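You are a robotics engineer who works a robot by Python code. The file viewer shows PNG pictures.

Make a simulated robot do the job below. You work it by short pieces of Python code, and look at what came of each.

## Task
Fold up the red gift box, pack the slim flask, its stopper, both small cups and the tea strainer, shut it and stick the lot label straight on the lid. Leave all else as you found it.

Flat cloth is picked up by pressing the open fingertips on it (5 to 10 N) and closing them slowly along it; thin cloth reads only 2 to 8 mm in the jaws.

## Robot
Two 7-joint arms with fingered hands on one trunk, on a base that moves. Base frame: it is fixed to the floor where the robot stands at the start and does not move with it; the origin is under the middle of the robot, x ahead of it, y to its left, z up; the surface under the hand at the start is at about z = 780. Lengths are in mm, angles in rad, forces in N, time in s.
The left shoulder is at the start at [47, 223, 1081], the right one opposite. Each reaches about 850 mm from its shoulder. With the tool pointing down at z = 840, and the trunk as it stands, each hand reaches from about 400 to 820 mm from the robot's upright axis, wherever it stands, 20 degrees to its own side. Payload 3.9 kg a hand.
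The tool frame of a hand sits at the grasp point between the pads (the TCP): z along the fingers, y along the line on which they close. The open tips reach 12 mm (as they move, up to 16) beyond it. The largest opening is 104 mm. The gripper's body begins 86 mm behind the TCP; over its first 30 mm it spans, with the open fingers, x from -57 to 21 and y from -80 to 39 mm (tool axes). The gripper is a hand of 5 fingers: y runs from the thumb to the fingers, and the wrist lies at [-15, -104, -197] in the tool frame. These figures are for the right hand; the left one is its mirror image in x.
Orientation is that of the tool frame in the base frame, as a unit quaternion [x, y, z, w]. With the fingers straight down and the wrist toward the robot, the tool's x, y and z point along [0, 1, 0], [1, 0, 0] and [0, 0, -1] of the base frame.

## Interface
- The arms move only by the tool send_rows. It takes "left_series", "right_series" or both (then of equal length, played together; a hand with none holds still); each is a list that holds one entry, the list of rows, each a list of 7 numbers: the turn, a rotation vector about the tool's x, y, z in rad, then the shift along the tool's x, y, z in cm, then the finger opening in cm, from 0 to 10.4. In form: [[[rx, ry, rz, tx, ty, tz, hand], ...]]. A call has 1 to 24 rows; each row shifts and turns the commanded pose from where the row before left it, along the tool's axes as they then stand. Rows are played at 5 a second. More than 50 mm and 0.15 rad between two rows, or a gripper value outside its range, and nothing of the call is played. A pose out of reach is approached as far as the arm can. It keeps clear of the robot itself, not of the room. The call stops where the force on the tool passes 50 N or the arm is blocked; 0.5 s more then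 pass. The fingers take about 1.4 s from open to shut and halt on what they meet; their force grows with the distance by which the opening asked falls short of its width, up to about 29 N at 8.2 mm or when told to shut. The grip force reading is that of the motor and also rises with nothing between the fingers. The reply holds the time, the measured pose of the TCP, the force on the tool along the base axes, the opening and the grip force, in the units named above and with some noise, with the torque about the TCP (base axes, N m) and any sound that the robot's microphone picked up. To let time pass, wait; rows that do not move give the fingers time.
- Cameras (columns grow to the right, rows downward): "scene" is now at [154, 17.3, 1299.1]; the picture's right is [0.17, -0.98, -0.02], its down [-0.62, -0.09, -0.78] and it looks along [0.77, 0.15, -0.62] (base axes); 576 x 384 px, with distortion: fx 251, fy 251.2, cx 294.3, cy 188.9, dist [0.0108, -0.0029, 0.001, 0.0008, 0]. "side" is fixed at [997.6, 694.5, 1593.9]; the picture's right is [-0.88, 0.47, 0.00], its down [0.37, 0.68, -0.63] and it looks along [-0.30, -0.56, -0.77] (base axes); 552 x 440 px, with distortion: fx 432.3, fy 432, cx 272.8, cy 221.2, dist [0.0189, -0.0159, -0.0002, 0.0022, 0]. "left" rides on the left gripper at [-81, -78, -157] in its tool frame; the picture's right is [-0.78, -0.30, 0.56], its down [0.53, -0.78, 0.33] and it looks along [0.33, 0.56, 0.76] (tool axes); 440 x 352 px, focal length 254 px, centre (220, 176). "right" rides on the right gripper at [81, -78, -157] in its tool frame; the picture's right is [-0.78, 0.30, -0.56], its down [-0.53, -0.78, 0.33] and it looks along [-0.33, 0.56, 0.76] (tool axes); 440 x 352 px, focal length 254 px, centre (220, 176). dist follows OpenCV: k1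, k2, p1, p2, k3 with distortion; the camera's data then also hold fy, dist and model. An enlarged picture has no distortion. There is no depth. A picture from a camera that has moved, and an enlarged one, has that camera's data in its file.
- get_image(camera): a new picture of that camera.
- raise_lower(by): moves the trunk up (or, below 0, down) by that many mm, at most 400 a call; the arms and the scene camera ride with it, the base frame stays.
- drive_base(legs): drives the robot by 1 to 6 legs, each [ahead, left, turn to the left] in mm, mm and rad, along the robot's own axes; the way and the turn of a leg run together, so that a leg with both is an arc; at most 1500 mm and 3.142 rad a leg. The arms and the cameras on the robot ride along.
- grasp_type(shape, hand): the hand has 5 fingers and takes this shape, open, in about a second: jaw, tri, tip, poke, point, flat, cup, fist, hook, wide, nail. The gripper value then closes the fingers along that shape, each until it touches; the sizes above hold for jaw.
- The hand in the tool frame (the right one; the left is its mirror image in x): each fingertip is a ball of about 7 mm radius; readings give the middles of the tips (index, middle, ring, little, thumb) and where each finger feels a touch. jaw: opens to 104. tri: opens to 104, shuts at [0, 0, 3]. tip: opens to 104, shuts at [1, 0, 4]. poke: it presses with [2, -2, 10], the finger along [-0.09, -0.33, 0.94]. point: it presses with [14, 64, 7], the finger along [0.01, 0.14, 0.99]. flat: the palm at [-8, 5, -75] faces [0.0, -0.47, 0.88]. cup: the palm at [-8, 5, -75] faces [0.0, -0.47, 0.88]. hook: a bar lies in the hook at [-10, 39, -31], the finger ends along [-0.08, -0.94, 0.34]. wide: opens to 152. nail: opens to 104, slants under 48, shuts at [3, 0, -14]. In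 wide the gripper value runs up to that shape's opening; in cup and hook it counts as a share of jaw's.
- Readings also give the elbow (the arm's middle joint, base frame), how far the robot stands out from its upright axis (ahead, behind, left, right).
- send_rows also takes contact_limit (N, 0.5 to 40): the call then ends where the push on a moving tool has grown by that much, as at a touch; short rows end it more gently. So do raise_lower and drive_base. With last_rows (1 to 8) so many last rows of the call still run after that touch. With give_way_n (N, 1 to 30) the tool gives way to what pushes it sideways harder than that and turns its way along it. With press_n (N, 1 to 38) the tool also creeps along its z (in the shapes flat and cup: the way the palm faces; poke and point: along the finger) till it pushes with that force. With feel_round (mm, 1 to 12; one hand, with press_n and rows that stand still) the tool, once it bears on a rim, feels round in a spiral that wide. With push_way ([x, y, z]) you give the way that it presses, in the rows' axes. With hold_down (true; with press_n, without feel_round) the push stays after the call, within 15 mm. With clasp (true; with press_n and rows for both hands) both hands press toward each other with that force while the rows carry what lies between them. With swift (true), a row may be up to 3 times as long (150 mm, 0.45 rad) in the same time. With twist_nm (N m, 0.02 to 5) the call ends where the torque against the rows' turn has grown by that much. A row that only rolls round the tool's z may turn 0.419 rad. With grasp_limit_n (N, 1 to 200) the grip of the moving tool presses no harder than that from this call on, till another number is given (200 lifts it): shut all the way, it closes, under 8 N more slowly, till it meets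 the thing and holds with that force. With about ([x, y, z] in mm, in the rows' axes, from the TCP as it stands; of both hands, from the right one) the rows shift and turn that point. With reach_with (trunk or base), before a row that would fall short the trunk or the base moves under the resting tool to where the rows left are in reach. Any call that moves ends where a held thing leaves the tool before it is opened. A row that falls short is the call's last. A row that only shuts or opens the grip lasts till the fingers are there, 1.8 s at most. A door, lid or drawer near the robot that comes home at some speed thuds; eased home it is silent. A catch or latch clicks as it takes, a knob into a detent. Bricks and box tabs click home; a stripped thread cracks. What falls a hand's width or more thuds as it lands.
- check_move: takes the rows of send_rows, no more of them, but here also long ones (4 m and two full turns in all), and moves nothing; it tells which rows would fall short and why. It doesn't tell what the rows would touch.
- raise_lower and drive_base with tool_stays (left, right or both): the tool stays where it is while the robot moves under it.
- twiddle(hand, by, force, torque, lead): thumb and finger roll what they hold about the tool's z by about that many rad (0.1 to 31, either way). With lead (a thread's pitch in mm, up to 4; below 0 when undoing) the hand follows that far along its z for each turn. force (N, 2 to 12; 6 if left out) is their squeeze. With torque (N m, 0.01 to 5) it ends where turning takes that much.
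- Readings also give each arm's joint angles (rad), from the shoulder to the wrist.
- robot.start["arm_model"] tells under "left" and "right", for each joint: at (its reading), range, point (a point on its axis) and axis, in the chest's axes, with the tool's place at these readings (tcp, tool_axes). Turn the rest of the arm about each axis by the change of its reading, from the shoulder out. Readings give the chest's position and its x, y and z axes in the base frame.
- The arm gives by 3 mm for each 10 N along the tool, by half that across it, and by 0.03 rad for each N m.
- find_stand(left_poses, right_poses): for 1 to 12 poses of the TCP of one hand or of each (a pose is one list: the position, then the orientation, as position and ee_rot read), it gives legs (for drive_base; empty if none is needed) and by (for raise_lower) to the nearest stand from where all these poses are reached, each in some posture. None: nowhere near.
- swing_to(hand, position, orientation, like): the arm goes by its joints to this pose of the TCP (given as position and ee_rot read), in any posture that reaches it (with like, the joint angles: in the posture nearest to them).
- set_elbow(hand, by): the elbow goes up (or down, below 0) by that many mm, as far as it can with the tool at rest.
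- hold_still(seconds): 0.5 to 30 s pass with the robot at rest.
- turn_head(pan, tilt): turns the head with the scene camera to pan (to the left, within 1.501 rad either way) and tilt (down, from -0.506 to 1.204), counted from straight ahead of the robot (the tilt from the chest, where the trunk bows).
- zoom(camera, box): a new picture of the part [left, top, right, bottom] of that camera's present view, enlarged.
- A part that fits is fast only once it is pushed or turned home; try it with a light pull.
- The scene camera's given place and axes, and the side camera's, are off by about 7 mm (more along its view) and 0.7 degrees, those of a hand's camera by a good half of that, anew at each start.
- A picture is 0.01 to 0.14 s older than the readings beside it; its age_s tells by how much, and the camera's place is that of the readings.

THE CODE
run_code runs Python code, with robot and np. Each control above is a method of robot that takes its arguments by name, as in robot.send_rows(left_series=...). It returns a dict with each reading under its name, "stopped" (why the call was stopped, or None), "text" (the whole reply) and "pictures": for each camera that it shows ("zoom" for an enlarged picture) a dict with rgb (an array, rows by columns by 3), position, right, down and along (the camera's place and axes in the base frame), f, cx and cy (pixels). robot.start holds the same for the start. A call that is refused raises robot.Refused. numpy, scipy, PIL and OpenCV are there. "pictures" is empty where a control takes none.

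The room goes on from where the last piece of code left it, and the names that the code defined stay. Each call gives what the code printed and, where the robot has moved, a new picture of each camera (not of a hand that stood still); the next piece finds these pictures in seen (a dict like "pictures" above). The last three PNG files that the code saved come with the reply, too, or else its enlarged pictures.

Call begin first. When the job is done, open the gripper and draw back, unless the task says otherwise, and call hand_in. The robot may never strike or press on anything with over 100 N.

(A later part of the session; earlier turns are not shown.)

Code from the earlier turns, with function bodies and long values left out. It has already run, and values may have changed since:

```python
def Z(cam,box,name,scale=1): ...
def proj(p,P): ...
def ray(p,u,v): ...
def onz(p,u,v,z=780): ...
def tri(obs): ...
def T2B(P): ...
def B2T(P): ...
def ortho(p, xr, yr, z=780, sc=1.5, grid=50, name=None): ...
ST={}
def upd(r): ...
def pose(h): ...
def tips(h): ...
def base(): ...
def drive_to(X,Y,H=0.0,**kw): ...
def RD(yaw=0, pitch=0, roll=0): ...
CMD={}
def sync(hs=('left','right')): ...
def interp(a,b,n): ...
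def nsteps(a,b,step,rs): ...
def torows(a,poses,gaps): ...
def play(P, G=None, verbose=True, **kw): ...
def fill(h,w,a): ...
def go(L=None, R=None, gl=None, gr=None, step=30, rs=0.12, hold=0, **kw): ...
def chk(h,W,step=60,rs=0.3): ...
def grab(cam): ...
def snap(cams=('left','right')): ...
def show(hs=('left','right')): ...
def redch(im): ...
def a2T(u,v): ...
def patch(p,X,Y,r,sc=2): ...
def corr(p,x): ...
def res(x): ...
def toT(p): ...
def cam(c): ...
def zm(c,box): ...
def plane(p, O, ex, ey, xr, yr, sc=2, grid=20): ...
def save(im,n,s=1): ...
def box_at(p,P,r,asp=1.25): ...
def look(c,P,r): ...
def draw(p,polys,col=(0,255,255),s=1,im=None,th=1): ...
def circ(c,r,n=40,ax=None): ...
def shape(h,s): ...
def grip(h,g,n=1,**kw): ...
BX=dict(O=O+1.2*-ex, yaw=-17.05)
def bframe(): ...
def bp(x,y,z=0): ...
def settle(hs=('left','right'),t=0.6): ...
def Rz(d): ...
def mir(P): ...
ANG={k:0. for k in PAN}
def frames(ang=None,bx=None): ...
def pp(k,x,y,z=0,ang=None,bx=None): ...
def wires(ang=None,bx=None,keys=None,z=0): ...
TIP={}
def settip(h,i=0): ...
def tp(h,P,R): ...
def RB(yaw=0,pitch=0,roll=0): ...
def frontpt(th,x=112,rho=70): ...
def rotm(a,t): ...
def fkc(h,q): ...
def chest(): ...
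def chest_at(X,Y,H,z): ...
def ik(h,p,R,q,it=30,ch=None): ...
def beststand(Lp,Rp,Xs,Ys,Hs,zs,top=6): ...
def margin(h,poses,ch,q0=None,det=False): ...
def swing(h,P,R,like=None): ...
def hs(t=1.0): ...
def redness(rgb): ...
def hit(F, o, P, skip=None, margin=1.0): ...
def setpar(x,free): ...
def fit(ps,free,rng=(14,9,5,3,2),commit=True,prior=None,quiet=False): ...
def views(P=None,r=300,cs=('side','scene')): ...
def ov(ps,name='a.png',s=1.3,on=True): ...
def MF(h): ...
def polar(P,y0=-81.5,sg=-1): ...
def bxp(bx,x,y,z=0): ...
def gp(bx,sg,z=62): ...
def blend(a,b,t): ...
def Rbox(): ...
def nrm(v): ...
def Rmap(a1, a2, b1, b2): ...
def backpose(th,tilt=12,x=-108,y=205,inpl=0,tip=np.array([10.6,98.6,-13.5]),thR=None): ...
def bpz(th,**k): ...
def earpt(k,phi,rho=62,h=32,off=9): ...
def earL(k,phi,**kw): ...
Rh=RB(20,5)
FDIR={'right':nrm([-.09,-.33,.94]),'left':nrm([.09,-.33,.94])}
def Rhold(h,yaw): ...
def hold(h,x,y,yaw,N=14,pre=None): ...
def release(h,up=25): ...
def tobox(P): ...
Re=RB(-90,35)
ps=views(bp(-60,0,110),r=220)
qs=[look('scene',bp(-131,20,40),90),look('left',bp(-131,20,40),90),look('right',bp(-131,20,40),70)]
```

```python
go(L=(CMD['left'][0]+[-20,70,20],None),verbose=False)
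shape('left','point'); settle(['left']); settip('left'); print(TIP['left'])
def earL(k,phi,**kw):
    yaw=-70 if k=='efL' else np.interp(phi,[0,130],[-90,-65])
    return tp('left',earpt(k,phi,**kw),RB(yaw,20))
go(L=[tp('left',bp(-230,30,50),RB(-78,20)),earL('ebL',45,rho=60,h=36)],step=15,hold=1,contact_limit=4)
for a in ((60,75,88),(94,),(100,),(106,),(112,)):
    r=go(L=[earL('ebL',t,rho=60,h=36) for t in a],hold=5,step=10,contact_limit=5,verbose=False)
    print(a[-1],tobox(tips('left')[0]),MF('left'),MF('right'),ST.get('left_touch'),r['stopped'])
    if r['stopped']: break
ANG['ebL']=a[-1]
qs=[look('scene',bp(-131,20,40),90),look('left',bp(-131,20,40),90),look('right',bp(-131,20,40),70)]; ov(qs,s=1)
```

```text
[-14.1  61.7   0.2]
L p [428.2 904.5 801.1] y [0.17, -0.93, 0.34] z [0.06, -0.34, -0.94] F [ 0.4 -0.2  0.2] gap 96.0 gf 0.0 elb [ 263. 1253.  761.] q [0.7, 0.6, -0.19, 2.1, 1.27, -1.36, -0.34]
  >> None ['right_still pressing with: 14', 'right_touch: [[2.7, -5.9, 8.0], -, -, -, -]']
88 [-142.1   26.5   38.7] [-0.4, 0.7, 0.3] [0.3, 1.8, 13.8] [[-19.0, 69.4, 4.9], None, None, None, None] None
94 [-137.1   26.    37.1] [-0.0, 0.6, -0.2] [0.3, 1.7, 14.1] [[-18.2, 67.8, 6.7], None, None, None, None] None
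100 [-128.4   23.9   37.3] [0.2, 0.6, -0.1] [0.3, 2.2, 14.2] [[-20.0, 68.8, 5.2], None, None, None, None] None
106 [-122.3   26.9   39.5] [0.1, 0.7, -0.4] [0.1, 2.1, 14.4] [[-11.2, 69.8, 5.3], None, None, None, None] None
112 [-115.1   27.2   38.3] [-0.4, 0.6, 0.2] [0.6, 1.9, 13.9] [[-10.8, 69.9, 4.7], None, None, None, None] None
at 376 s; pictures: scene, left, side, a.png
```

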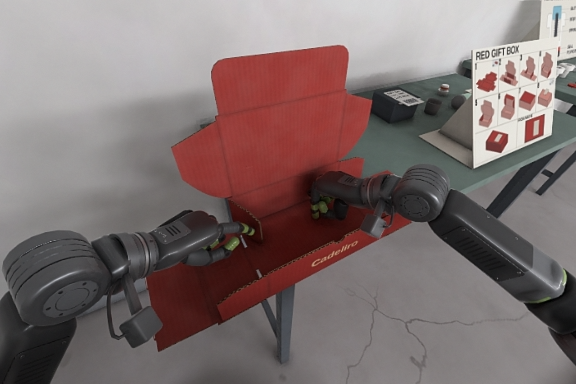

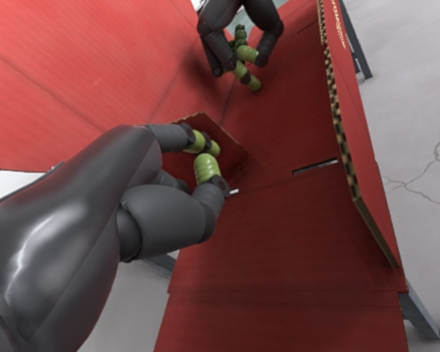

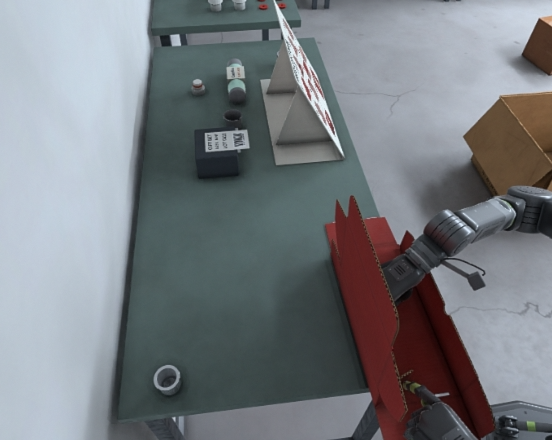

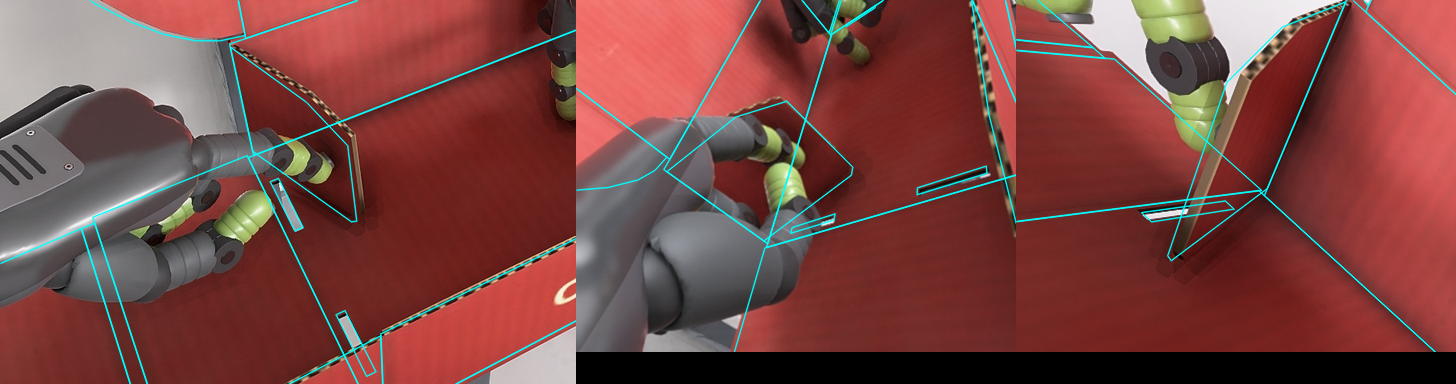

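```python
for a in ((118,124),(110,90,70,55)):
    r=go(L=[earL('ebL',t,rho=60,h=36) for t in a],hold=4,step=10,contact_limit=5,verbose=False)
    print(a[-1],tobox(tips('left')[0]),MF('left'),MF('right'),ST.get('left_touch'),r['stopped'])
    if r['stopped']: break
go(L=(CMD['left'][0]+[-10,40,30],None),hold=2,verbose=False)
ANG['ebL']=90
qs=[look('scene',bp(-131,20,40),90),look('left',bp(-131,20,40),90),look('right',bp(-131,20,40),70)]; ov(qs,s=1); print(tobox(tips('right')[0]),ST['right_fingertips'][0])
```

```text
124 [-104.1   30.1   37.7] [-0.4, 0.7, 0.1] [-0.0, 2.0, 14.4] [[-10.2, 68.2, 5.9], None, None, None, None] None
55 [-172.8   40.3   37.9] [0.2, 0.0, -0.3] [0.6, 1.6, 14.4] [[-10.2, 68.2, 5.9], None, None, None, None] None
[32.5 25.5  4. ] [3.5, -7.5, 0.7]
at 383 s; pictures: scene, left, side, a.png
```

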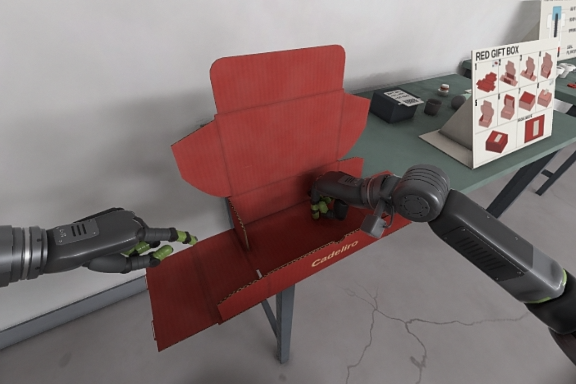

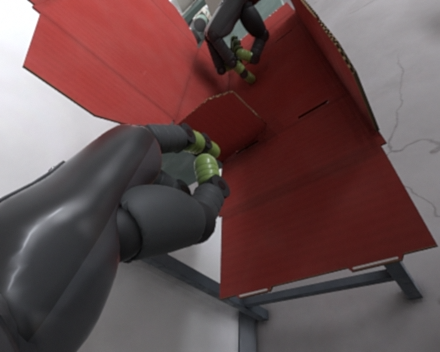

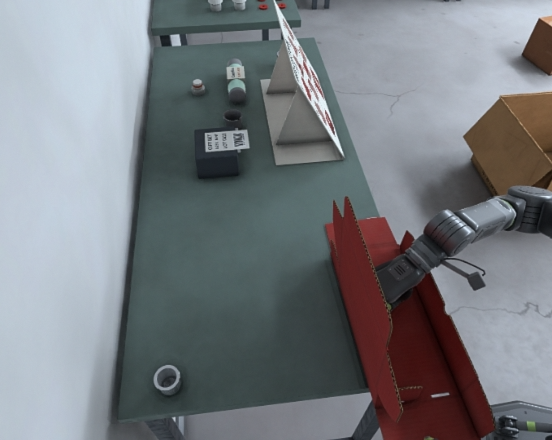

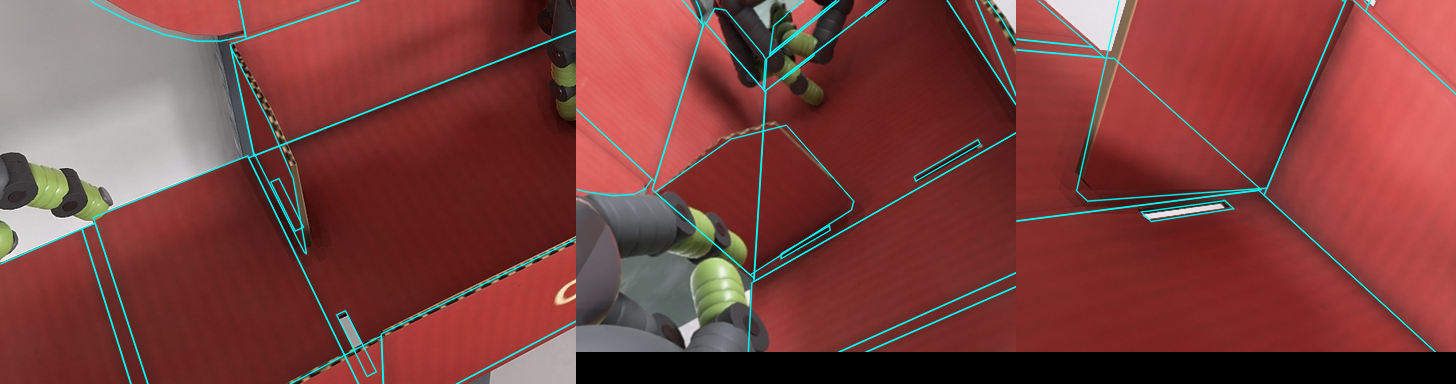

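```python
release('right'); go(R=tp('right',bp(40,0,130),Rhold('right',20)),verbose=False)
go(L=tp('left',bp(-260,20,150),RB(-75,20)),hold=2)
ANG['ebL']=91
ps=views(bp(0,0,110),r=260); fit(ps,['X','Y','yaw','back','lid','front'],rng=(8,4,3)); ov(ps)
def endang(s,th,psi): return {'end'+s:th,'strip'+s:psi/2,'in'+s:psi/2}
def endtip(s,th,psi,d=50,y=0,off=9):
    sx=-1 if s=='L' else 1
    return pp('in'+s,sx*(221.5+d),y,-1.5-off,endang(s,th,psi))
def jawtip(h,g): return np.array([(2.5 if h=='left' else -2.5),g/2+7,4.])
def endpose(h,s,th,psi,pitch,g=104,d=50,y=0,dyaw=0):
    R=RB((-90 if s=='L' else 90)+dyaw,pitch); return (endtip(s,th,psi,d,y)-R@jawtip(h,g),R)
Lp=[earL('efL',p_,rho=60,h=36) for p_ in (-20,60,125)]+[endpose('left','L',*a) for a in ((-5,0,45),(45,0,35),(90,0,25),(90,90,20),(90,170,0,15))]
Rp=[tp('right',bp(30,0,7),Rhold('right',20))]
o=beststand(Lp,Rp,[-260,-200,-140,-80],[750,850,950,1050],[0,-20,-40],[1010,1080,1150])
margin('left',Lp,chest_at(o[0][3],o[0][4],np.radians(o[0][5]),o[0][6]),det=True)
```

```text
L p [396.6 985.3 914.2] y [0.26, -0.9, 0.34] z [0.1, -0.33, -0.94] F [0.7 0.1 0.1] gap 96.0 gf 0.1 elb [ 282. 1308.  822.] q [0.81, 0.84, 0.07, 2.3, 1.54, -1.52, -0.03]
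  >> None ['left_mean force: [-0.22, -0.05, 0.12]', 'right_mean force: [-0.33, 0.14, -0.08]']
fit n 575 med 0.51 O [382.  664.3 784.9] yaw 1.37 tilt [0 0] {'back': (84.0, 48), 'lid': (0.3, 2), 'front': (87.9, 72)}
[0.42, 0.42, 0.54, -200.0, 1050.0, -20.0, 1080.0]
[0.41, 0.41, 0.49, -200.0, 750.0, 0.0, 1010.0]
[0.38, 0.38, 0.6, -140.0, 950.0, 0.0, 1080.0]
[0.37, 0.37, 0.6, -260.0, 750.0, -20.0, 1010.0]
[0.36, 0.36, 0.52, -200.0, 850.0, 0.0, 1010.0]
[0.36, 0.36, 0.46, -140.0, 750.0, 0.0, 1080.0]
[1.21, 0.77, -1.41, 2.04, 0.62, -0.68, 0.67] 0.0 elb [ 201. 1367.  958.] wr [ 212. 1065.  947.] 0.47
[1.33, 0.7, -1.47, 1.76, 0.92, -0.53, 0.41] 0.0 elb [ 218. 1344.  982.] wr [ 288. 1051.  950.] 0.6
[1.33, 0.51, -1.43, 1.58, 0.91, -0.57, 0.4] 0.0 elb [ 229. 1281.  970.] wr [297. 987. 950.] 0.6
[1.36, 0.74, -1.99, 1.18, 0.53, 0.83, 0.73] 0.0 elb [ 214. 1356.  982.] wr [ 382. 1193.  789.] 0.58
[1.7, 0.82, -1.98, 1.5, 0.13, 0.5, 1.28] 0.0 elb [ 220. 1377. 1066.] wr [ 383. 1151.  945.] 0.58
[1.93, 0.54, -2.07, 1.4, -0.19, 0.43, 1.84] 0.0 elb [ 241. 1290. 1129.] wr [ 386. 1041. 1034.] 0.5
[1.83, 0.32, -2.03, 1.18, -0.37, 0.45, 2.04] 0.0 elb [ 247. 1218. 1105.] wr [ 387.  966. 1011.] 0.54
[1.81, 0.08, -2.06, 0.88, -0.74, 0.73, 2.41] 0.0 elb [ 231. 1139. 1099.] wr [ 389.  894. 1019.] 0.42
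at 391 s; pictures: scene, right, left, side, a.png
```

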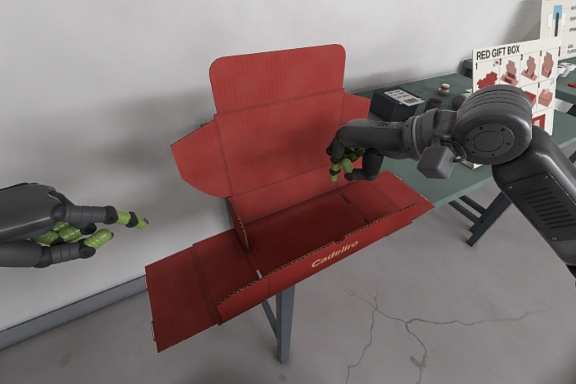

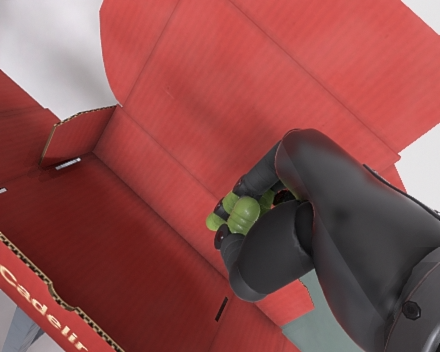

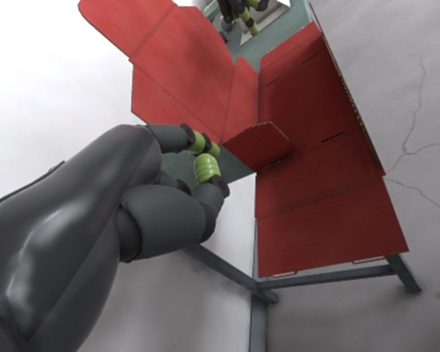

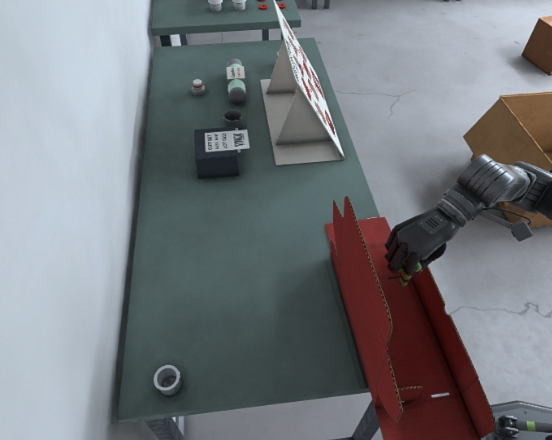

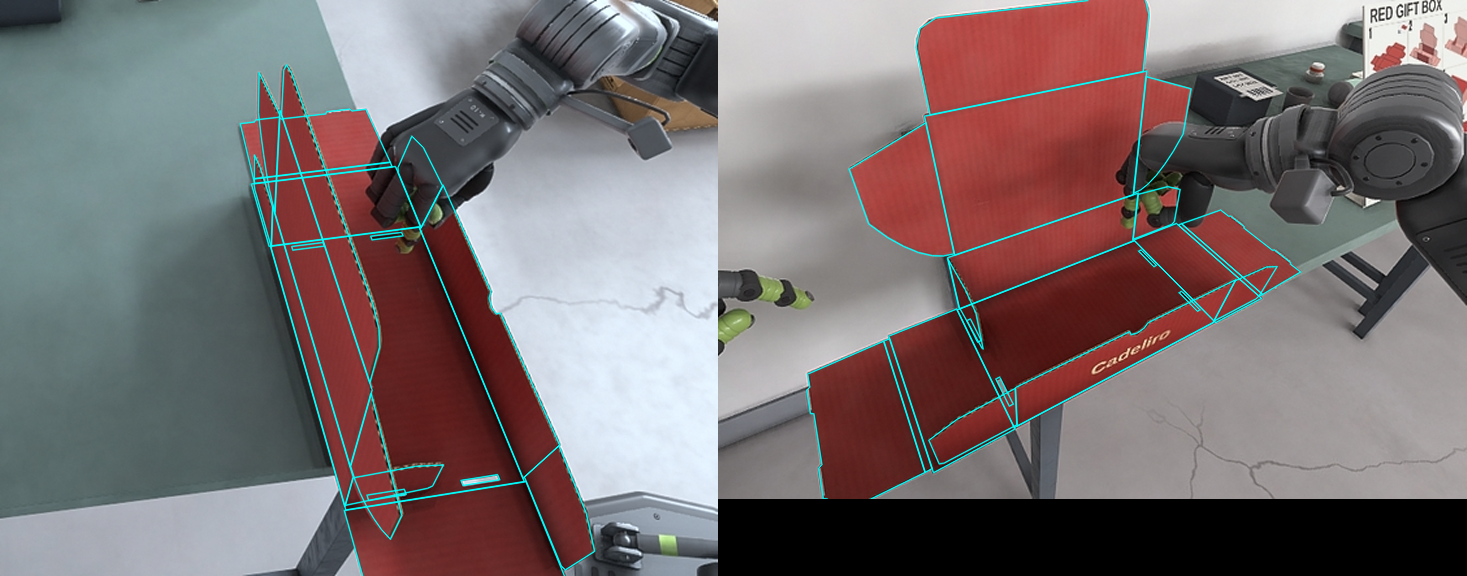

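```python
for st in [(-200,950,-10,1080),(-200,900,-10,1070),(-170,950,-5,1080)]:
    ch=chest_at(st[0],st[1],np.radians(st[2]),st[3]); print(st,margin('left',Lp,ch),margin('right',Rp,ch))
upd(robot.raise_lower(by=65,tool_stays='both'))
drive_to(-195,930,np.radians(-10),tool_stays='both'); upd(robot.turn_head(pan=-0.25,tilt=0.55)); settle(); show(); print(chest()[0])
chk('left',[earL('efL',p_,rho=60,h=36) for p_ in (-20,20,60,90,125)]); chk('right',tp('right',bp(30,10,7),Rhold('right',20)));
```

```text
(-200, 950, -10, 1080) 0.46935460297409515 0.5999951959401534
(-200, 900, -10, 1070) 0.39870245724181125 0.5999415387835175
(-170, 950, -5, 1080) 0.43749440366218956 0.5998895394399746
base [-187.6  933.4   -0.2] None
L p [395.6 980.6 914.8] y [0.26, -0.9, 0.34] z [0.1, -0.33, -0.94] F [-0.2  0.   0.1] gap 96.0 gf 0.1 elb [ 144. 1258.  886.] q [0.95, 0.53, -0.29, 1.62, 1.38, -1.43, -0.57]
R p [383.4 618.4 917.2] y [0.88, 0.33, 0.33] z [0.28, 0.2, -0.94] F [-0.3  0.1 -0.3] gap 0.0 gf 0.0 elb [-23. 436. 954.] q [1.12, 0.82, -0.7, 1.66, 1.23, -0.99, 0.05]
  >> None ['left_mean force: [0.0, -0.24, 0.23]', 'right_mean force: [0.11, 0.07, 0.05]']
[-178.1  927.8 1076.1]
left every row is in reach
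left fingertips at the last pose, as now bent (base frame): [[605.0, 588.0, 821.0], [629.0, 673.0, 852.0], [644.0, 677.0, 854.0], [656.0, 679.0, 859.0], [602.0, 626.0, 836.0]]
right every row is in reach
right fingertips at the last pose, as now bent (base frame): [[596.0, 449.0, 792.0], [576.0, 433.0, 836.0], [571.0, 416.0, 841.0], [568.0, 404.0, 846.0], [578.0, 448.0, 832.0]]
at 398 s; pictures: scene, right, left, side
```

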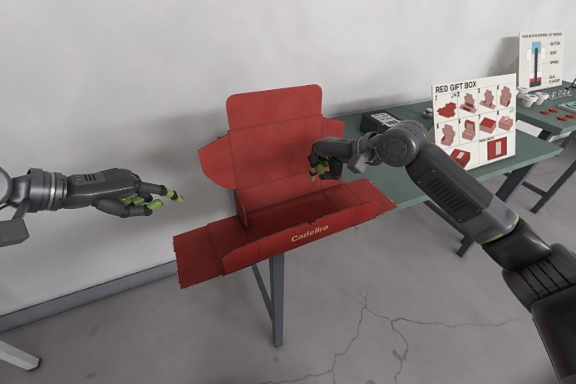

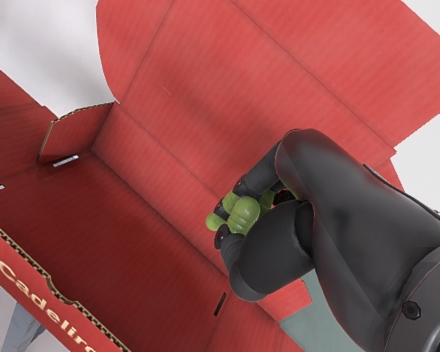

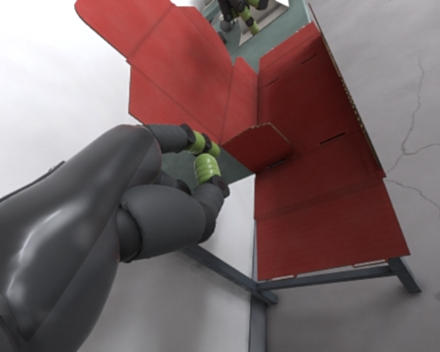

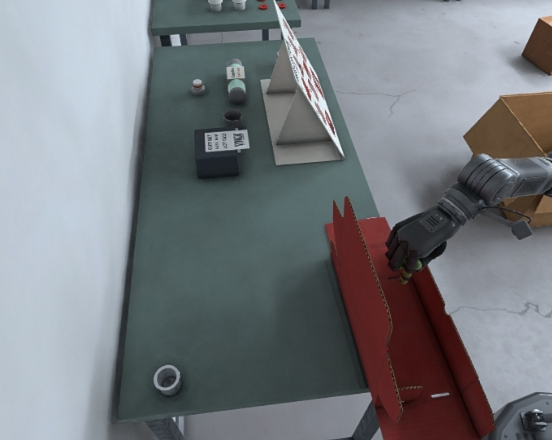

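```python
hold('right',30,34,20,N=10,pre=[tp('right',bp(30,34,110),Rhold('right',20))])
Re=RB(-70,20)
go(L=[tp('left',bp(-260,-120,130),Re),tp('left',bp(-230,-120,45),Re),earL('efL',-22,rho=60,h=36)],hold=1,verbose=False)
print(tobox(tips('left')[0]))
for a in ((-5,10,25,45),(60,75,90),(100,112,124),(110,90,70,55)):
    r=go(L=[earL('efL',t,rho=60,h=36) for t in a],hold=3,step=10,contact_limit=5,verbose=False)
    print(a[-1],tobox(tips('left')[0]),MF('left'),MF('right'),ST.get('left_touch'),r['stopped'])
    if r['stopped']: break
go(L=(CMD['left'][0]+[0,50,40],None),hold=2,verbose=False)
ANG['efL']=90
ps=views(bp(0,0,110),r=260); fit(ps,['X','Y','yaw','back','lid','front'],rng=(8,4,3))
qs=[look('scene',bp(-131,0,40),100),look('left',bp(-131,0,40),100),look('side',bp(-131,0,40),100)]; ov(qs,s=1); print(tobox(tips('right')[0]),ST['right_fingertips'][0])
```

```text
R p [416.8 632.2 791.1] y [0.88, 0.34, 0.34] z [0.28, 0.21, -0.94] F [ 0.5  0.2 10.5] gap 0.0 gf 0.1 elb [-18. 473. 904.] q [0.96, 0.68, -0.76, 1.43, 1.19, -0.76, -0.15]
  >> None ['left_mean force: [-0.05, -0.07, -0.1]', 'right_mean force: [-1.01, -0.01, 8.29]', 'right_still pressing with: 10', 'right_touch: [[1.9, 2.0, 10.5], -, -, -, -]']
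[-183.7 -115.4   32.9]
45 [-179.6  -46.1   36.3] [-1.1, 0.7, -0.1] [-0.9, -0.0, 9.7] [[-9.9, 69.7, 5.1], None, None, None, None] None
90 [-139.1  -20.7   34.8] [0.0, 1.1, 0.2] [-4.0, -0.5, 9.8] [[-18.3, 68.9, 4.9], None, None, None, None] None
124 [-104.9  -27.2   34.2] [0.2, 1.2, -0.1] [-2.5, -0.2, 10.0] [[-17.9, 68.5, 5.2], None, None, None, None] None
55 [-170.6  -38.    36.6] [-0.2, 0.1, 0.5] [-2.3, -0.6, 9.3] [[-17.9, 68.5, 5.2], None, None, None, None] None
fit n 565 med 0.57 O [386.  664.9 784.9] yaw 0.42 tilt [0 0] {'back': (84.1, 46), 'lid': (0.1, 2), 'front': (85.7, 74)}
[29.3 33.4  1.9] [1.8, 2.2, 3.8]
at 422 s; pictures: scene, right, left, side, a.png
```

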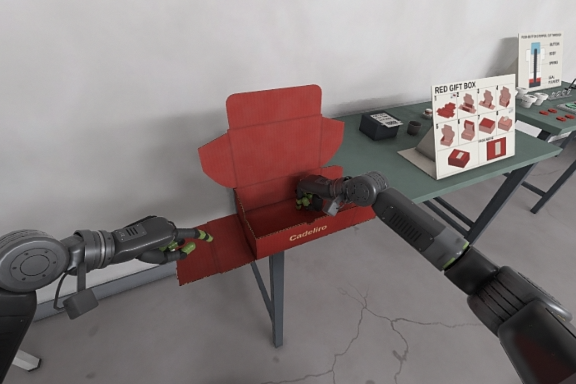

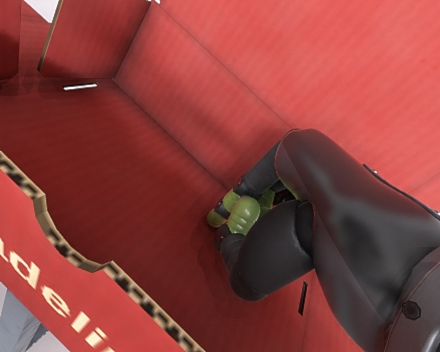

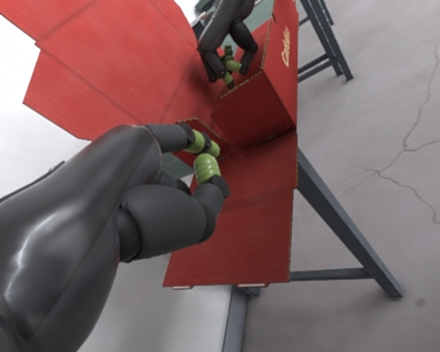

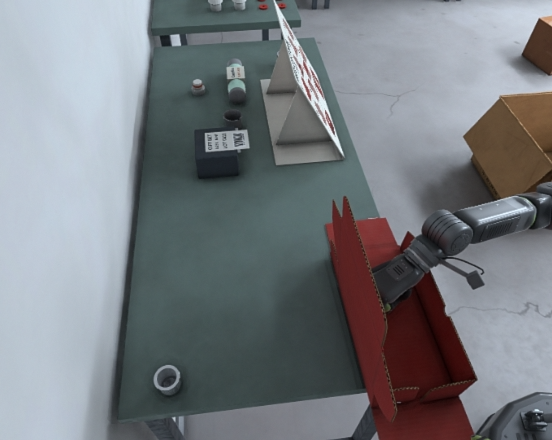

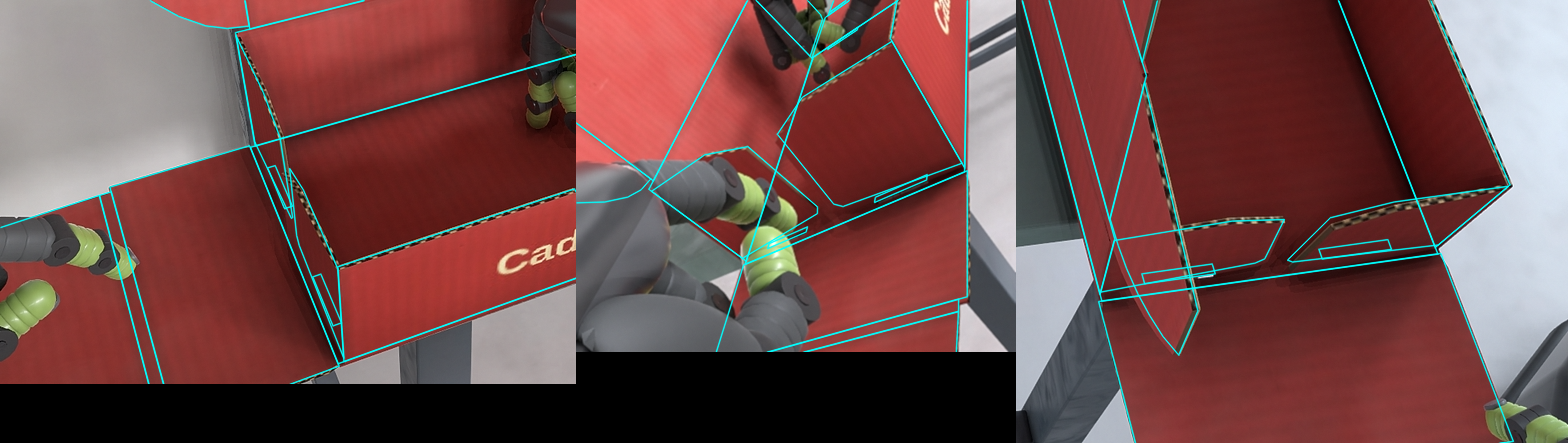

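```python
ANG['efL']=87
go(L=(CMD['left'][0]+[0,170,20],None),verbose=False)
shape('left','jaw'); settle(['left']); print(ST['left_fingertips'])
def endpose(h,s,th,psi,pitch,g=104,d=55,y=-10,dyaw=0):
    R=RB((-90 if s=='L' else 90)+dyaw,pitch); return (endtip(s,th,psi,d,y)-R@np.array([0,g/2+7,4.]),R)
def rollpose(h,s,psi,zt,d=55,y=-10,xo=143.,extra=0):
    P=tobox(endtip(s,90,psi,d,y)); dx=xo-abs(P[0]); dz=P[2]-zt
    g=np.hypot(dx,dz)-14; pitch=np.degrees(np.arctan2(dz,dx))
    return endpose(h,s,90,psi,pitch,g,d,y),max(0,g-extra),pitch
for psi,zt in((75,64),(90,62),(105,56),(120,48),(135,42),(150,36),(165,29),(180,24.5)): print(psi,tobox(endtip('L',90,psi,55)),np.round(rollpose('left','L',psi,zt)[1:],1))
st=endpose('left','L',-10,0,45); pre=(st[0]+[0,70,0],st[1])
path=[(pre[0]+[0,0,90],pre[1]),pre,st]+[endpose('left','L',*a) for a in ((20,0,45),(45,0,40),(70,0,35),(90,0,30),(90,30,30),(90,60,30))]+[rollpose('left','L',*a)[0] for a in((90,62),(120,48),(150,36),(180,24.5))]
r=chk('left',path)
if 'every row' in r['text']:
    go(L=path[:2],hold=1,verbose=False); go(L=st,contact_limit=4,step=15); print([tobox(t) for t in tips('left')])
```

```text
[[-6.2, 57.2, 3.6], [10.6, 59.6, 4.2], [27.0, 60.1, -0.1], [43.1, 56.4, -19.5], [-0.8, -58.7, 1.2]]
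75 [-79.2  -0.  107.6] [63.2 34.4]
90 [-74.4  -0.   93.1] [61.3 24.4]
105 [-73.4  -0.   77.9] [59.  17.5]
120 [-76.2  -0.   63. ] [54.4 12.7]
135 [-82.7  -0.   49.5] [46.7  7.1]
150 [-92.4   0.   38.1] [36.6  2.3]
165 [-104.6   -0.    29.6] [24.4  0.8]
180 [-118.5   -0.    24.5] [10.5 -0. ]
left every row is in reach
left fingertips at the last pose, as now bent (base frame): [[613.0, 552.0, 809.0], [628.0, 544.0, 808.0], [643.0, 537.0, 812.0], [659.0, 534.0, 831.0], [660.0, 658.0, 811.0]]
L p [375.7 980.8 708.8] y [0.01, -0.71, 0.71] z [-0.0, -0.71, -0.71] F [ 0.1 -0.1 -0.2] gap 97.2 gf 0.1 elb [  89. 1215.  816.] q [0.67, 0.33, -0.1, 0.98, 1.77, -1.48, -1.61]
  >> None ['left_touch: [-, [11.3, 69.9, -47.4], -, -, -]', 'right_still pressing with: 10', 'right_touch: [[0.6, 5.0, 9.9], -, -, -, -]']
[array([-272.9,  -14.1,  -38.3]), array([-270.7,    2.7,  -37.1]), array([-273.3,   19.1,  -33.8]), array([-289.6,   35.3,  -22.7]), array([-356.7,   -8.8, -118.4])]
at 432 s; pictures: scene, left, side
```

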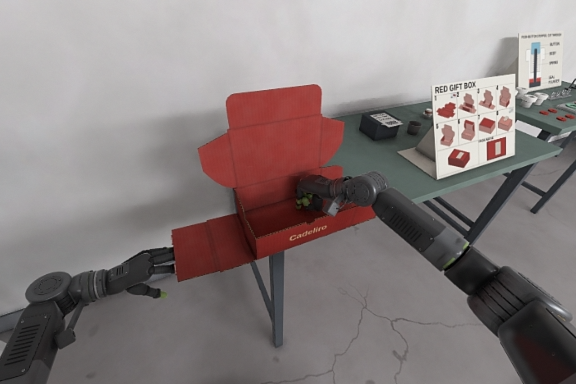

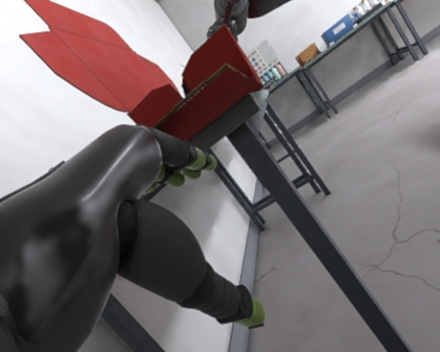

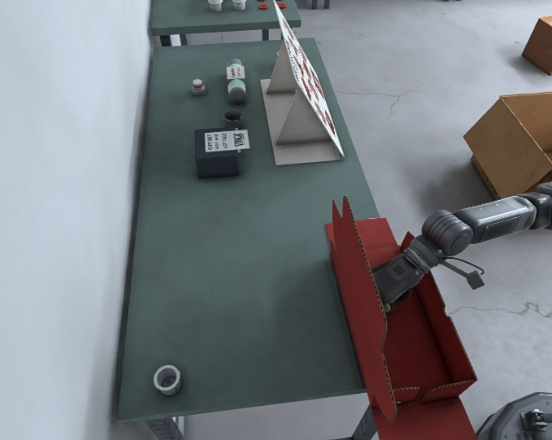

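```python
for a in (((0,0,45),(10,0,45),(20,0,45),(32,0,43),(45,0,40)),((57,0,37),(70,0,35),(80,0,32),(88,0,30))):
    r=go(L=[endpose('left','L',*t) for t in a],hold=3,step=12,contact_limit=6,verbose=False)
    print(a[-1],tobox(tips('left')[1]),MF('left'),MF('right'),ST.get('left_touch'),r['stopped'])
    if r['stopped']: break
ANG.update(endang('L',80,18))
ps=views(bp(-60,0,100),r=220); fit(ps+[cam('right')],['X','Y','yaw','endL','inL'],rng=(14,8,4,3)); ov(ps)
```

```text
(45, 0, 40) [-238.6    4.7   93.1] [-0.1, 0.6, -0.8] [-2.4, -0.9, 10.9] [None, [11.4, 72.7, -10.4], None, None, None] None
(88, 0, 30) [-145.9    3.1  139.4] [-0.1, 0.8, 0.4] [-1.7, -0.4, 10.5] [None, [8.1, 62.8, 9.8], None, None, None] None
fit n 496 med 0.54 O [386.6 665.8 784.9] yaw 0.21 tilt [0 0] {'endL': (81.8, 0), 'inL': (8.4, 26)}
at 447 s; pictures: scene, left, side, a.png
```

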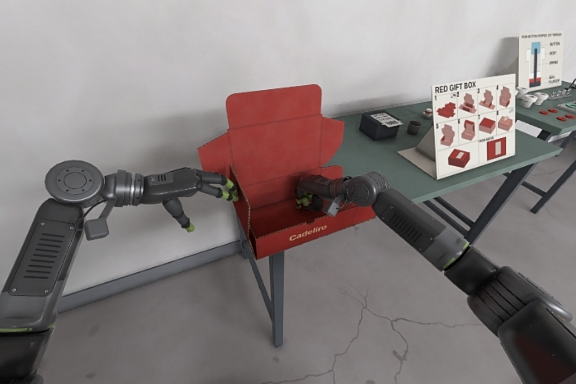

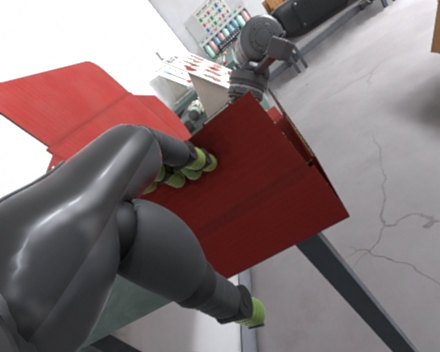

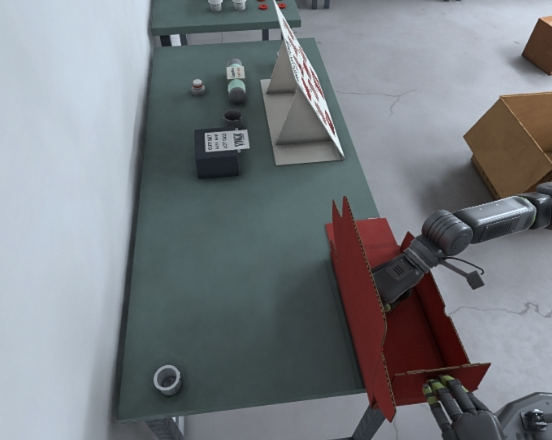

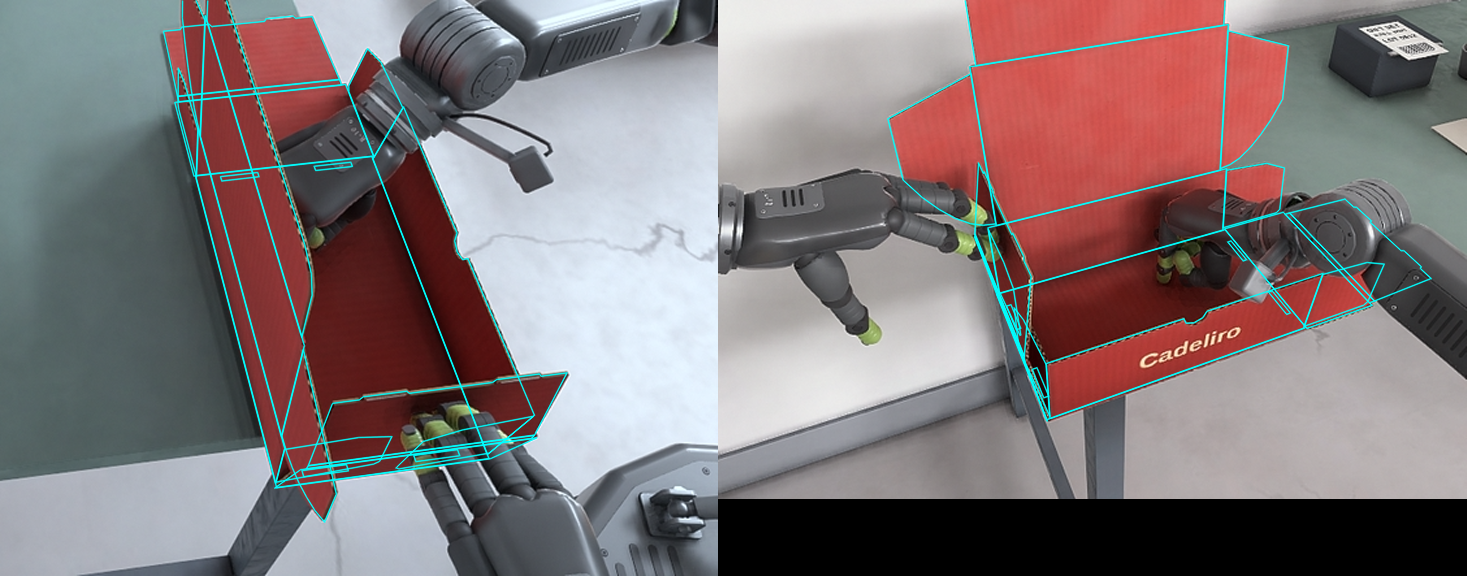

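```python
for a in (((90,10,30),(90,20,30),(90,30,30)),((90,45,30),(90,60,30))):
    r=go(L=[endpose('left','L',*t) for t in a],hold=3,step=10,contact_limit=7,verbose=False)
    print(a[-1],tobox(tips('left')[1]),MF('left'),MF('right'),ST.get('left_touch'),r['stopped'])
    if r['stopped']: break
ANG.update(endang('L',90,60))
qs=[look('scene',bp(-120,0,70),110),look('right',bp(-120,0,70),110),look('side',bp(-120,0,70),110)]; ov(qs,s=1)
```

```text
(90, 30, 30) [-111.9    3.9  136.8] [-0.3, 2.3, 0.1] [-1.7, -0.8, 10.4] [None, [7.0, 62.2, 12.3], None, None, None] None
(90, 60, 30) [-85.6   3.2 120.7] [0.8, 1.5, 1.2] [-1.7, -0.6, 10.4] [None, [9.8, 62.3, 11.6], None, None, None] None
at 454 s; pictures: scene, left, side, a.png
```

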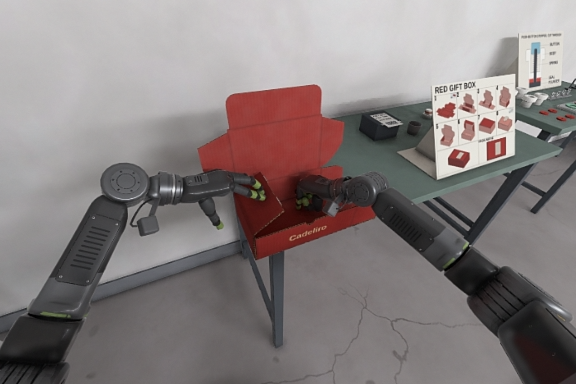

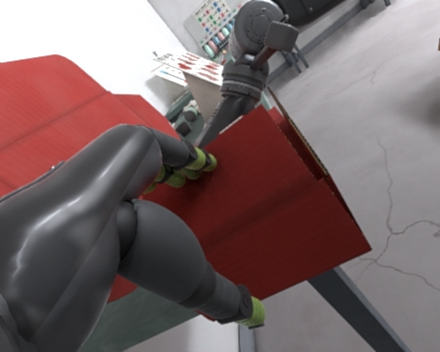

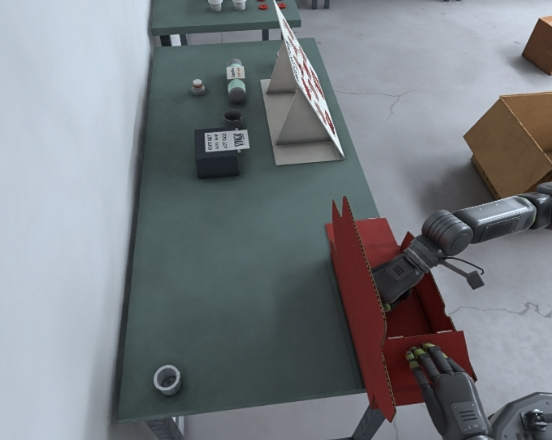

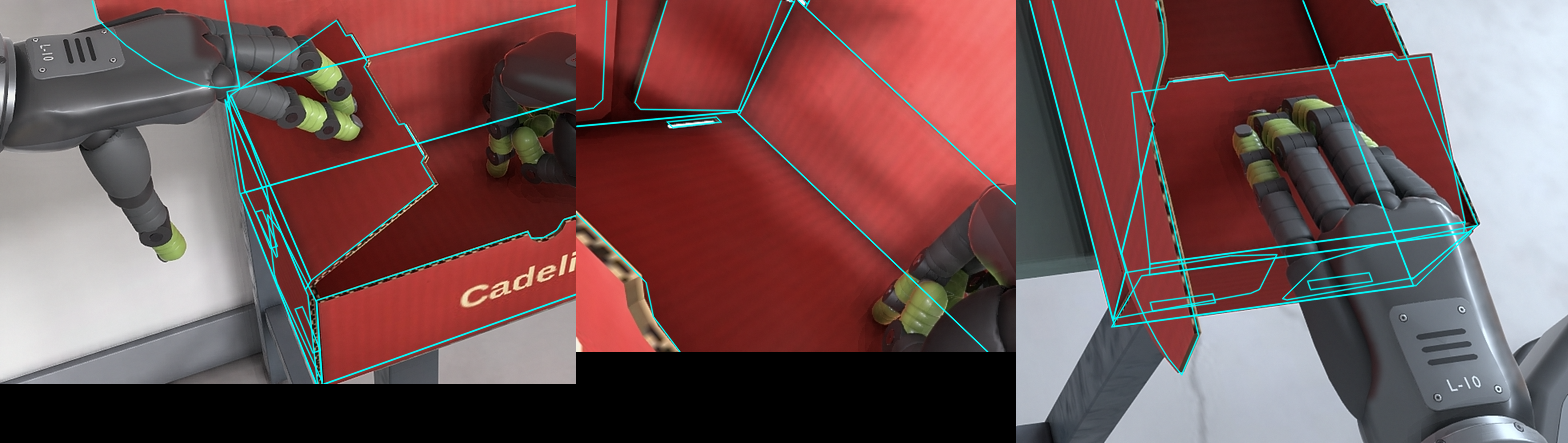

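```python
ZT=lambda psi: np.interp(psi,[75,90,105,120,135,150,165,180],[64,62,56,48,42,36,29,24.5])
def roll_in(h,s,**kw):
    P=[];G=[]; _,g1,p1=rollpose(h,s,78,ZT(78),**kw)
    for t in np.linspace(0,1,13)[1:]:
        g=104+(g1+2-104)*t; P.append(endpose(h,s,90,60+18*t,30+(p1-30)*t,g,**kw)); G.append(g)
    return P,G
def roll(h,s,a,b,extra=0,hold=3,**kw):
    P=[];G=[]
    for psi in np.arange(a+3,b+0.1,3):
        p_,g,_=rollpose(h,s,psi,ZT(psi),extra=extra,**kw); P.append(p_);G.append(g)
    return P+[P[-1]]*hold,G+[G[-1]]*hold
P,G=roll_in('left','L'); r=play({'left':P+[P[-1]]*2},{'left':G+[G[-1]]*2},contact_limit=8); print([tobox(t) for t in tips('left')])
if not r['stopped']:
  for a,b in((78,105),(105,135)):
    P,G=roll('left','L',a,b); r=play({'left':P},{'left':G},contact_limit=8,verbose=False)
    print(b,tobox(tips('left')[1]),tobox(tips('left')[4]),MF('left'),ST['left_finger_gap'],G[-1],ST['left_gripper_force'],ST.get('left_touch'),r['stopped'])
    if r['stopped']: break
ANG.update(endang('L',90,b))
qs=[look('scene',bp(-120,0,50),110),look('right',bp(-120,0,50),110),look('side',bp(-120,0,50),110)]; ov(qs,s=1)
```

```text
L p [378.6 777.6 871.6] y [0.01, -0.85, 0.53] z [-0.0, -0.53, -0.85] F [-0.3  1.3  1.6] gap 64.4 gf 0.1 elb [ 163. 1141.  876.] q [1.02, 0.17, -0.53, 1.28, 1.48, -1.17, -0.89]
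  >> None ['left_mean force: [0.14, 1.02, 1.9]', 'left_touch: [-, [10.9, 37.9, 11.8], -, -, -]', 'right_mean force: [-1.45, 0.02, 10.34]', 'right_still pressing with: 10', 'right_touch: [[1.5, 4.9, 9.8], -, -, -, -]']
[array([-76.1, -12.7, 104.1]), array([-76.7,   3.3, 104.2]), array([-76.5,  19.6, 108.7]), array([-83. ,  34.4, 119. ]), array([-144.3,   -7.4,   62.3])]
105 [-71.2   2.8  76. ] [-142.4   -8.3   56.5] [-0.2, 0.2, 1.8] 58.3 58.98027381556315 0.0 [None, [11.8, 35.7, 12.1], None, None, None] None
135 [-81.4   2.7  47.3] [-142.1   -8.8   40.7] [0.5, 1.1, 2.7] 45.6 46.720122322505105 0.7 [[-6.4, 24.1, 8.0], [12.0, 25.0, 9.5], [27.8, 20.4, 4.9], None, [-0.2, -24.6, 4.3]] None
at 465 s; pictures: scene, left, side, a.png
```

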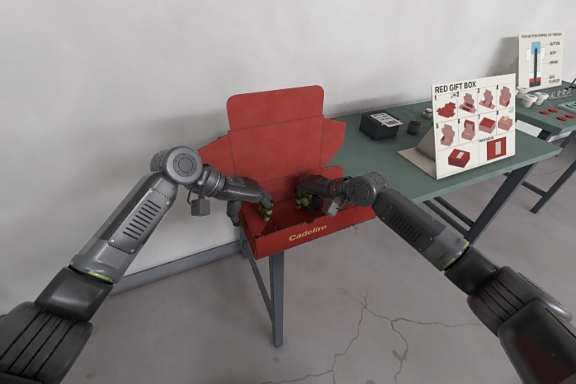

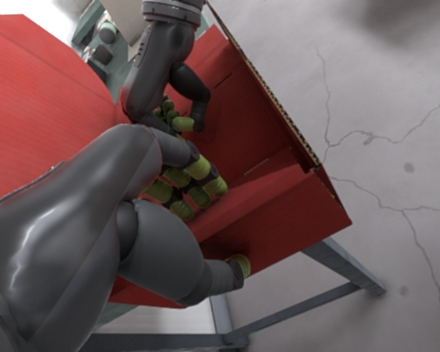

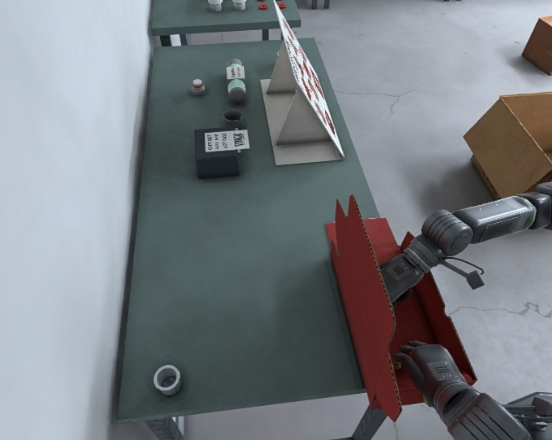

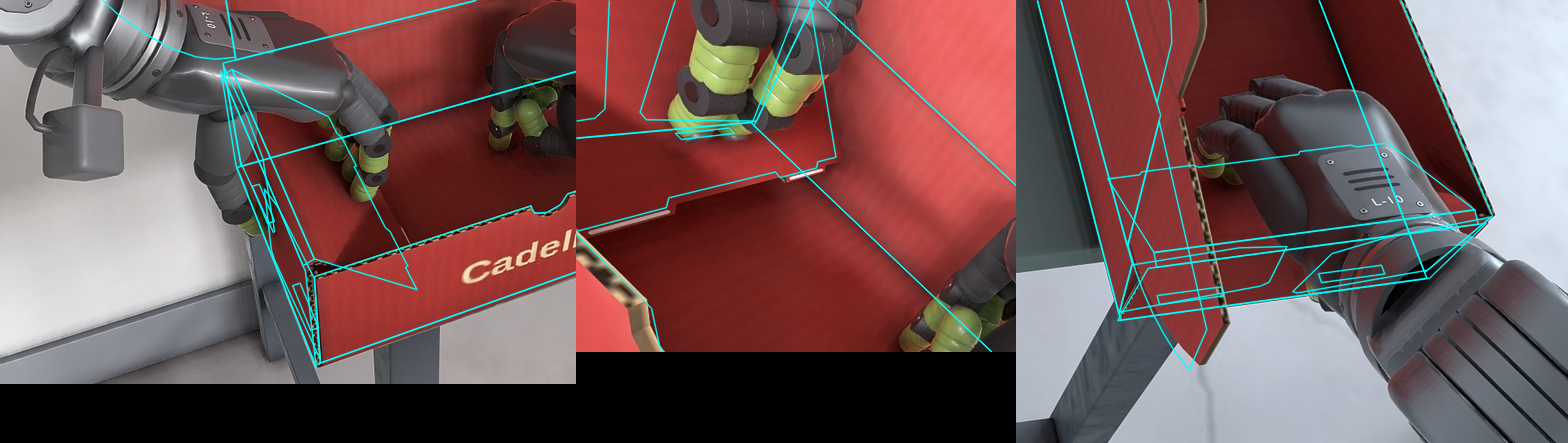

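```python
def snd(): return [l for l in ST['text'].split('\n') if 'sound' in l.lower() or 'click' in l.lower() or 'hear' in l.lower()]
for a,b in((135,159),(159,180)):
    P,G=roll('left','L',a,b); r=play({'left':P},{'left':G},contact_limit=12,grasp_limit_n=25,verbose=False)
    print(b,tobox(tips('left')[1]),tobox(tips('left')[4]),MF('left'),ST['left_finger_gap'],G[-1],ST['left_gripper_force'],ST.get('left_touch'),r['stopped'],snd())
    if r['stopped']: break
ANG.update(endang('L',90,b))
qs=[look('scene',bp(-120,0,50),110),look('right',bp(-120,0,50),110),look('side',bp(-120,0,50),110)]; ov(qs,s=1)
```

```text
159 [-98.5   4.   31.3] [-141.8   -6.9   31.3] [-1.0, 4.6, 3.9] 29.4 29.51030706908081 1.5 [[-5.9, 15.1, 6.2], [11.0, 15.1, 6.0], None, None, [0.5, -15.4, 2.4]] None []
180 [-107.4    3.1   28.8] [-141.8   -8.    29.8] [-0.6, -3.3, 5.9] 24.2 10.499999999999986 24.6 [[-5.4, 14.8, 4.0], [10.5, 14.8, 4.1], [27.3, 12.8, 0.5], None, [-0.5, -10.2, 0.2]] None []
at 470 s; pictures: scene, left, side, a.png
```

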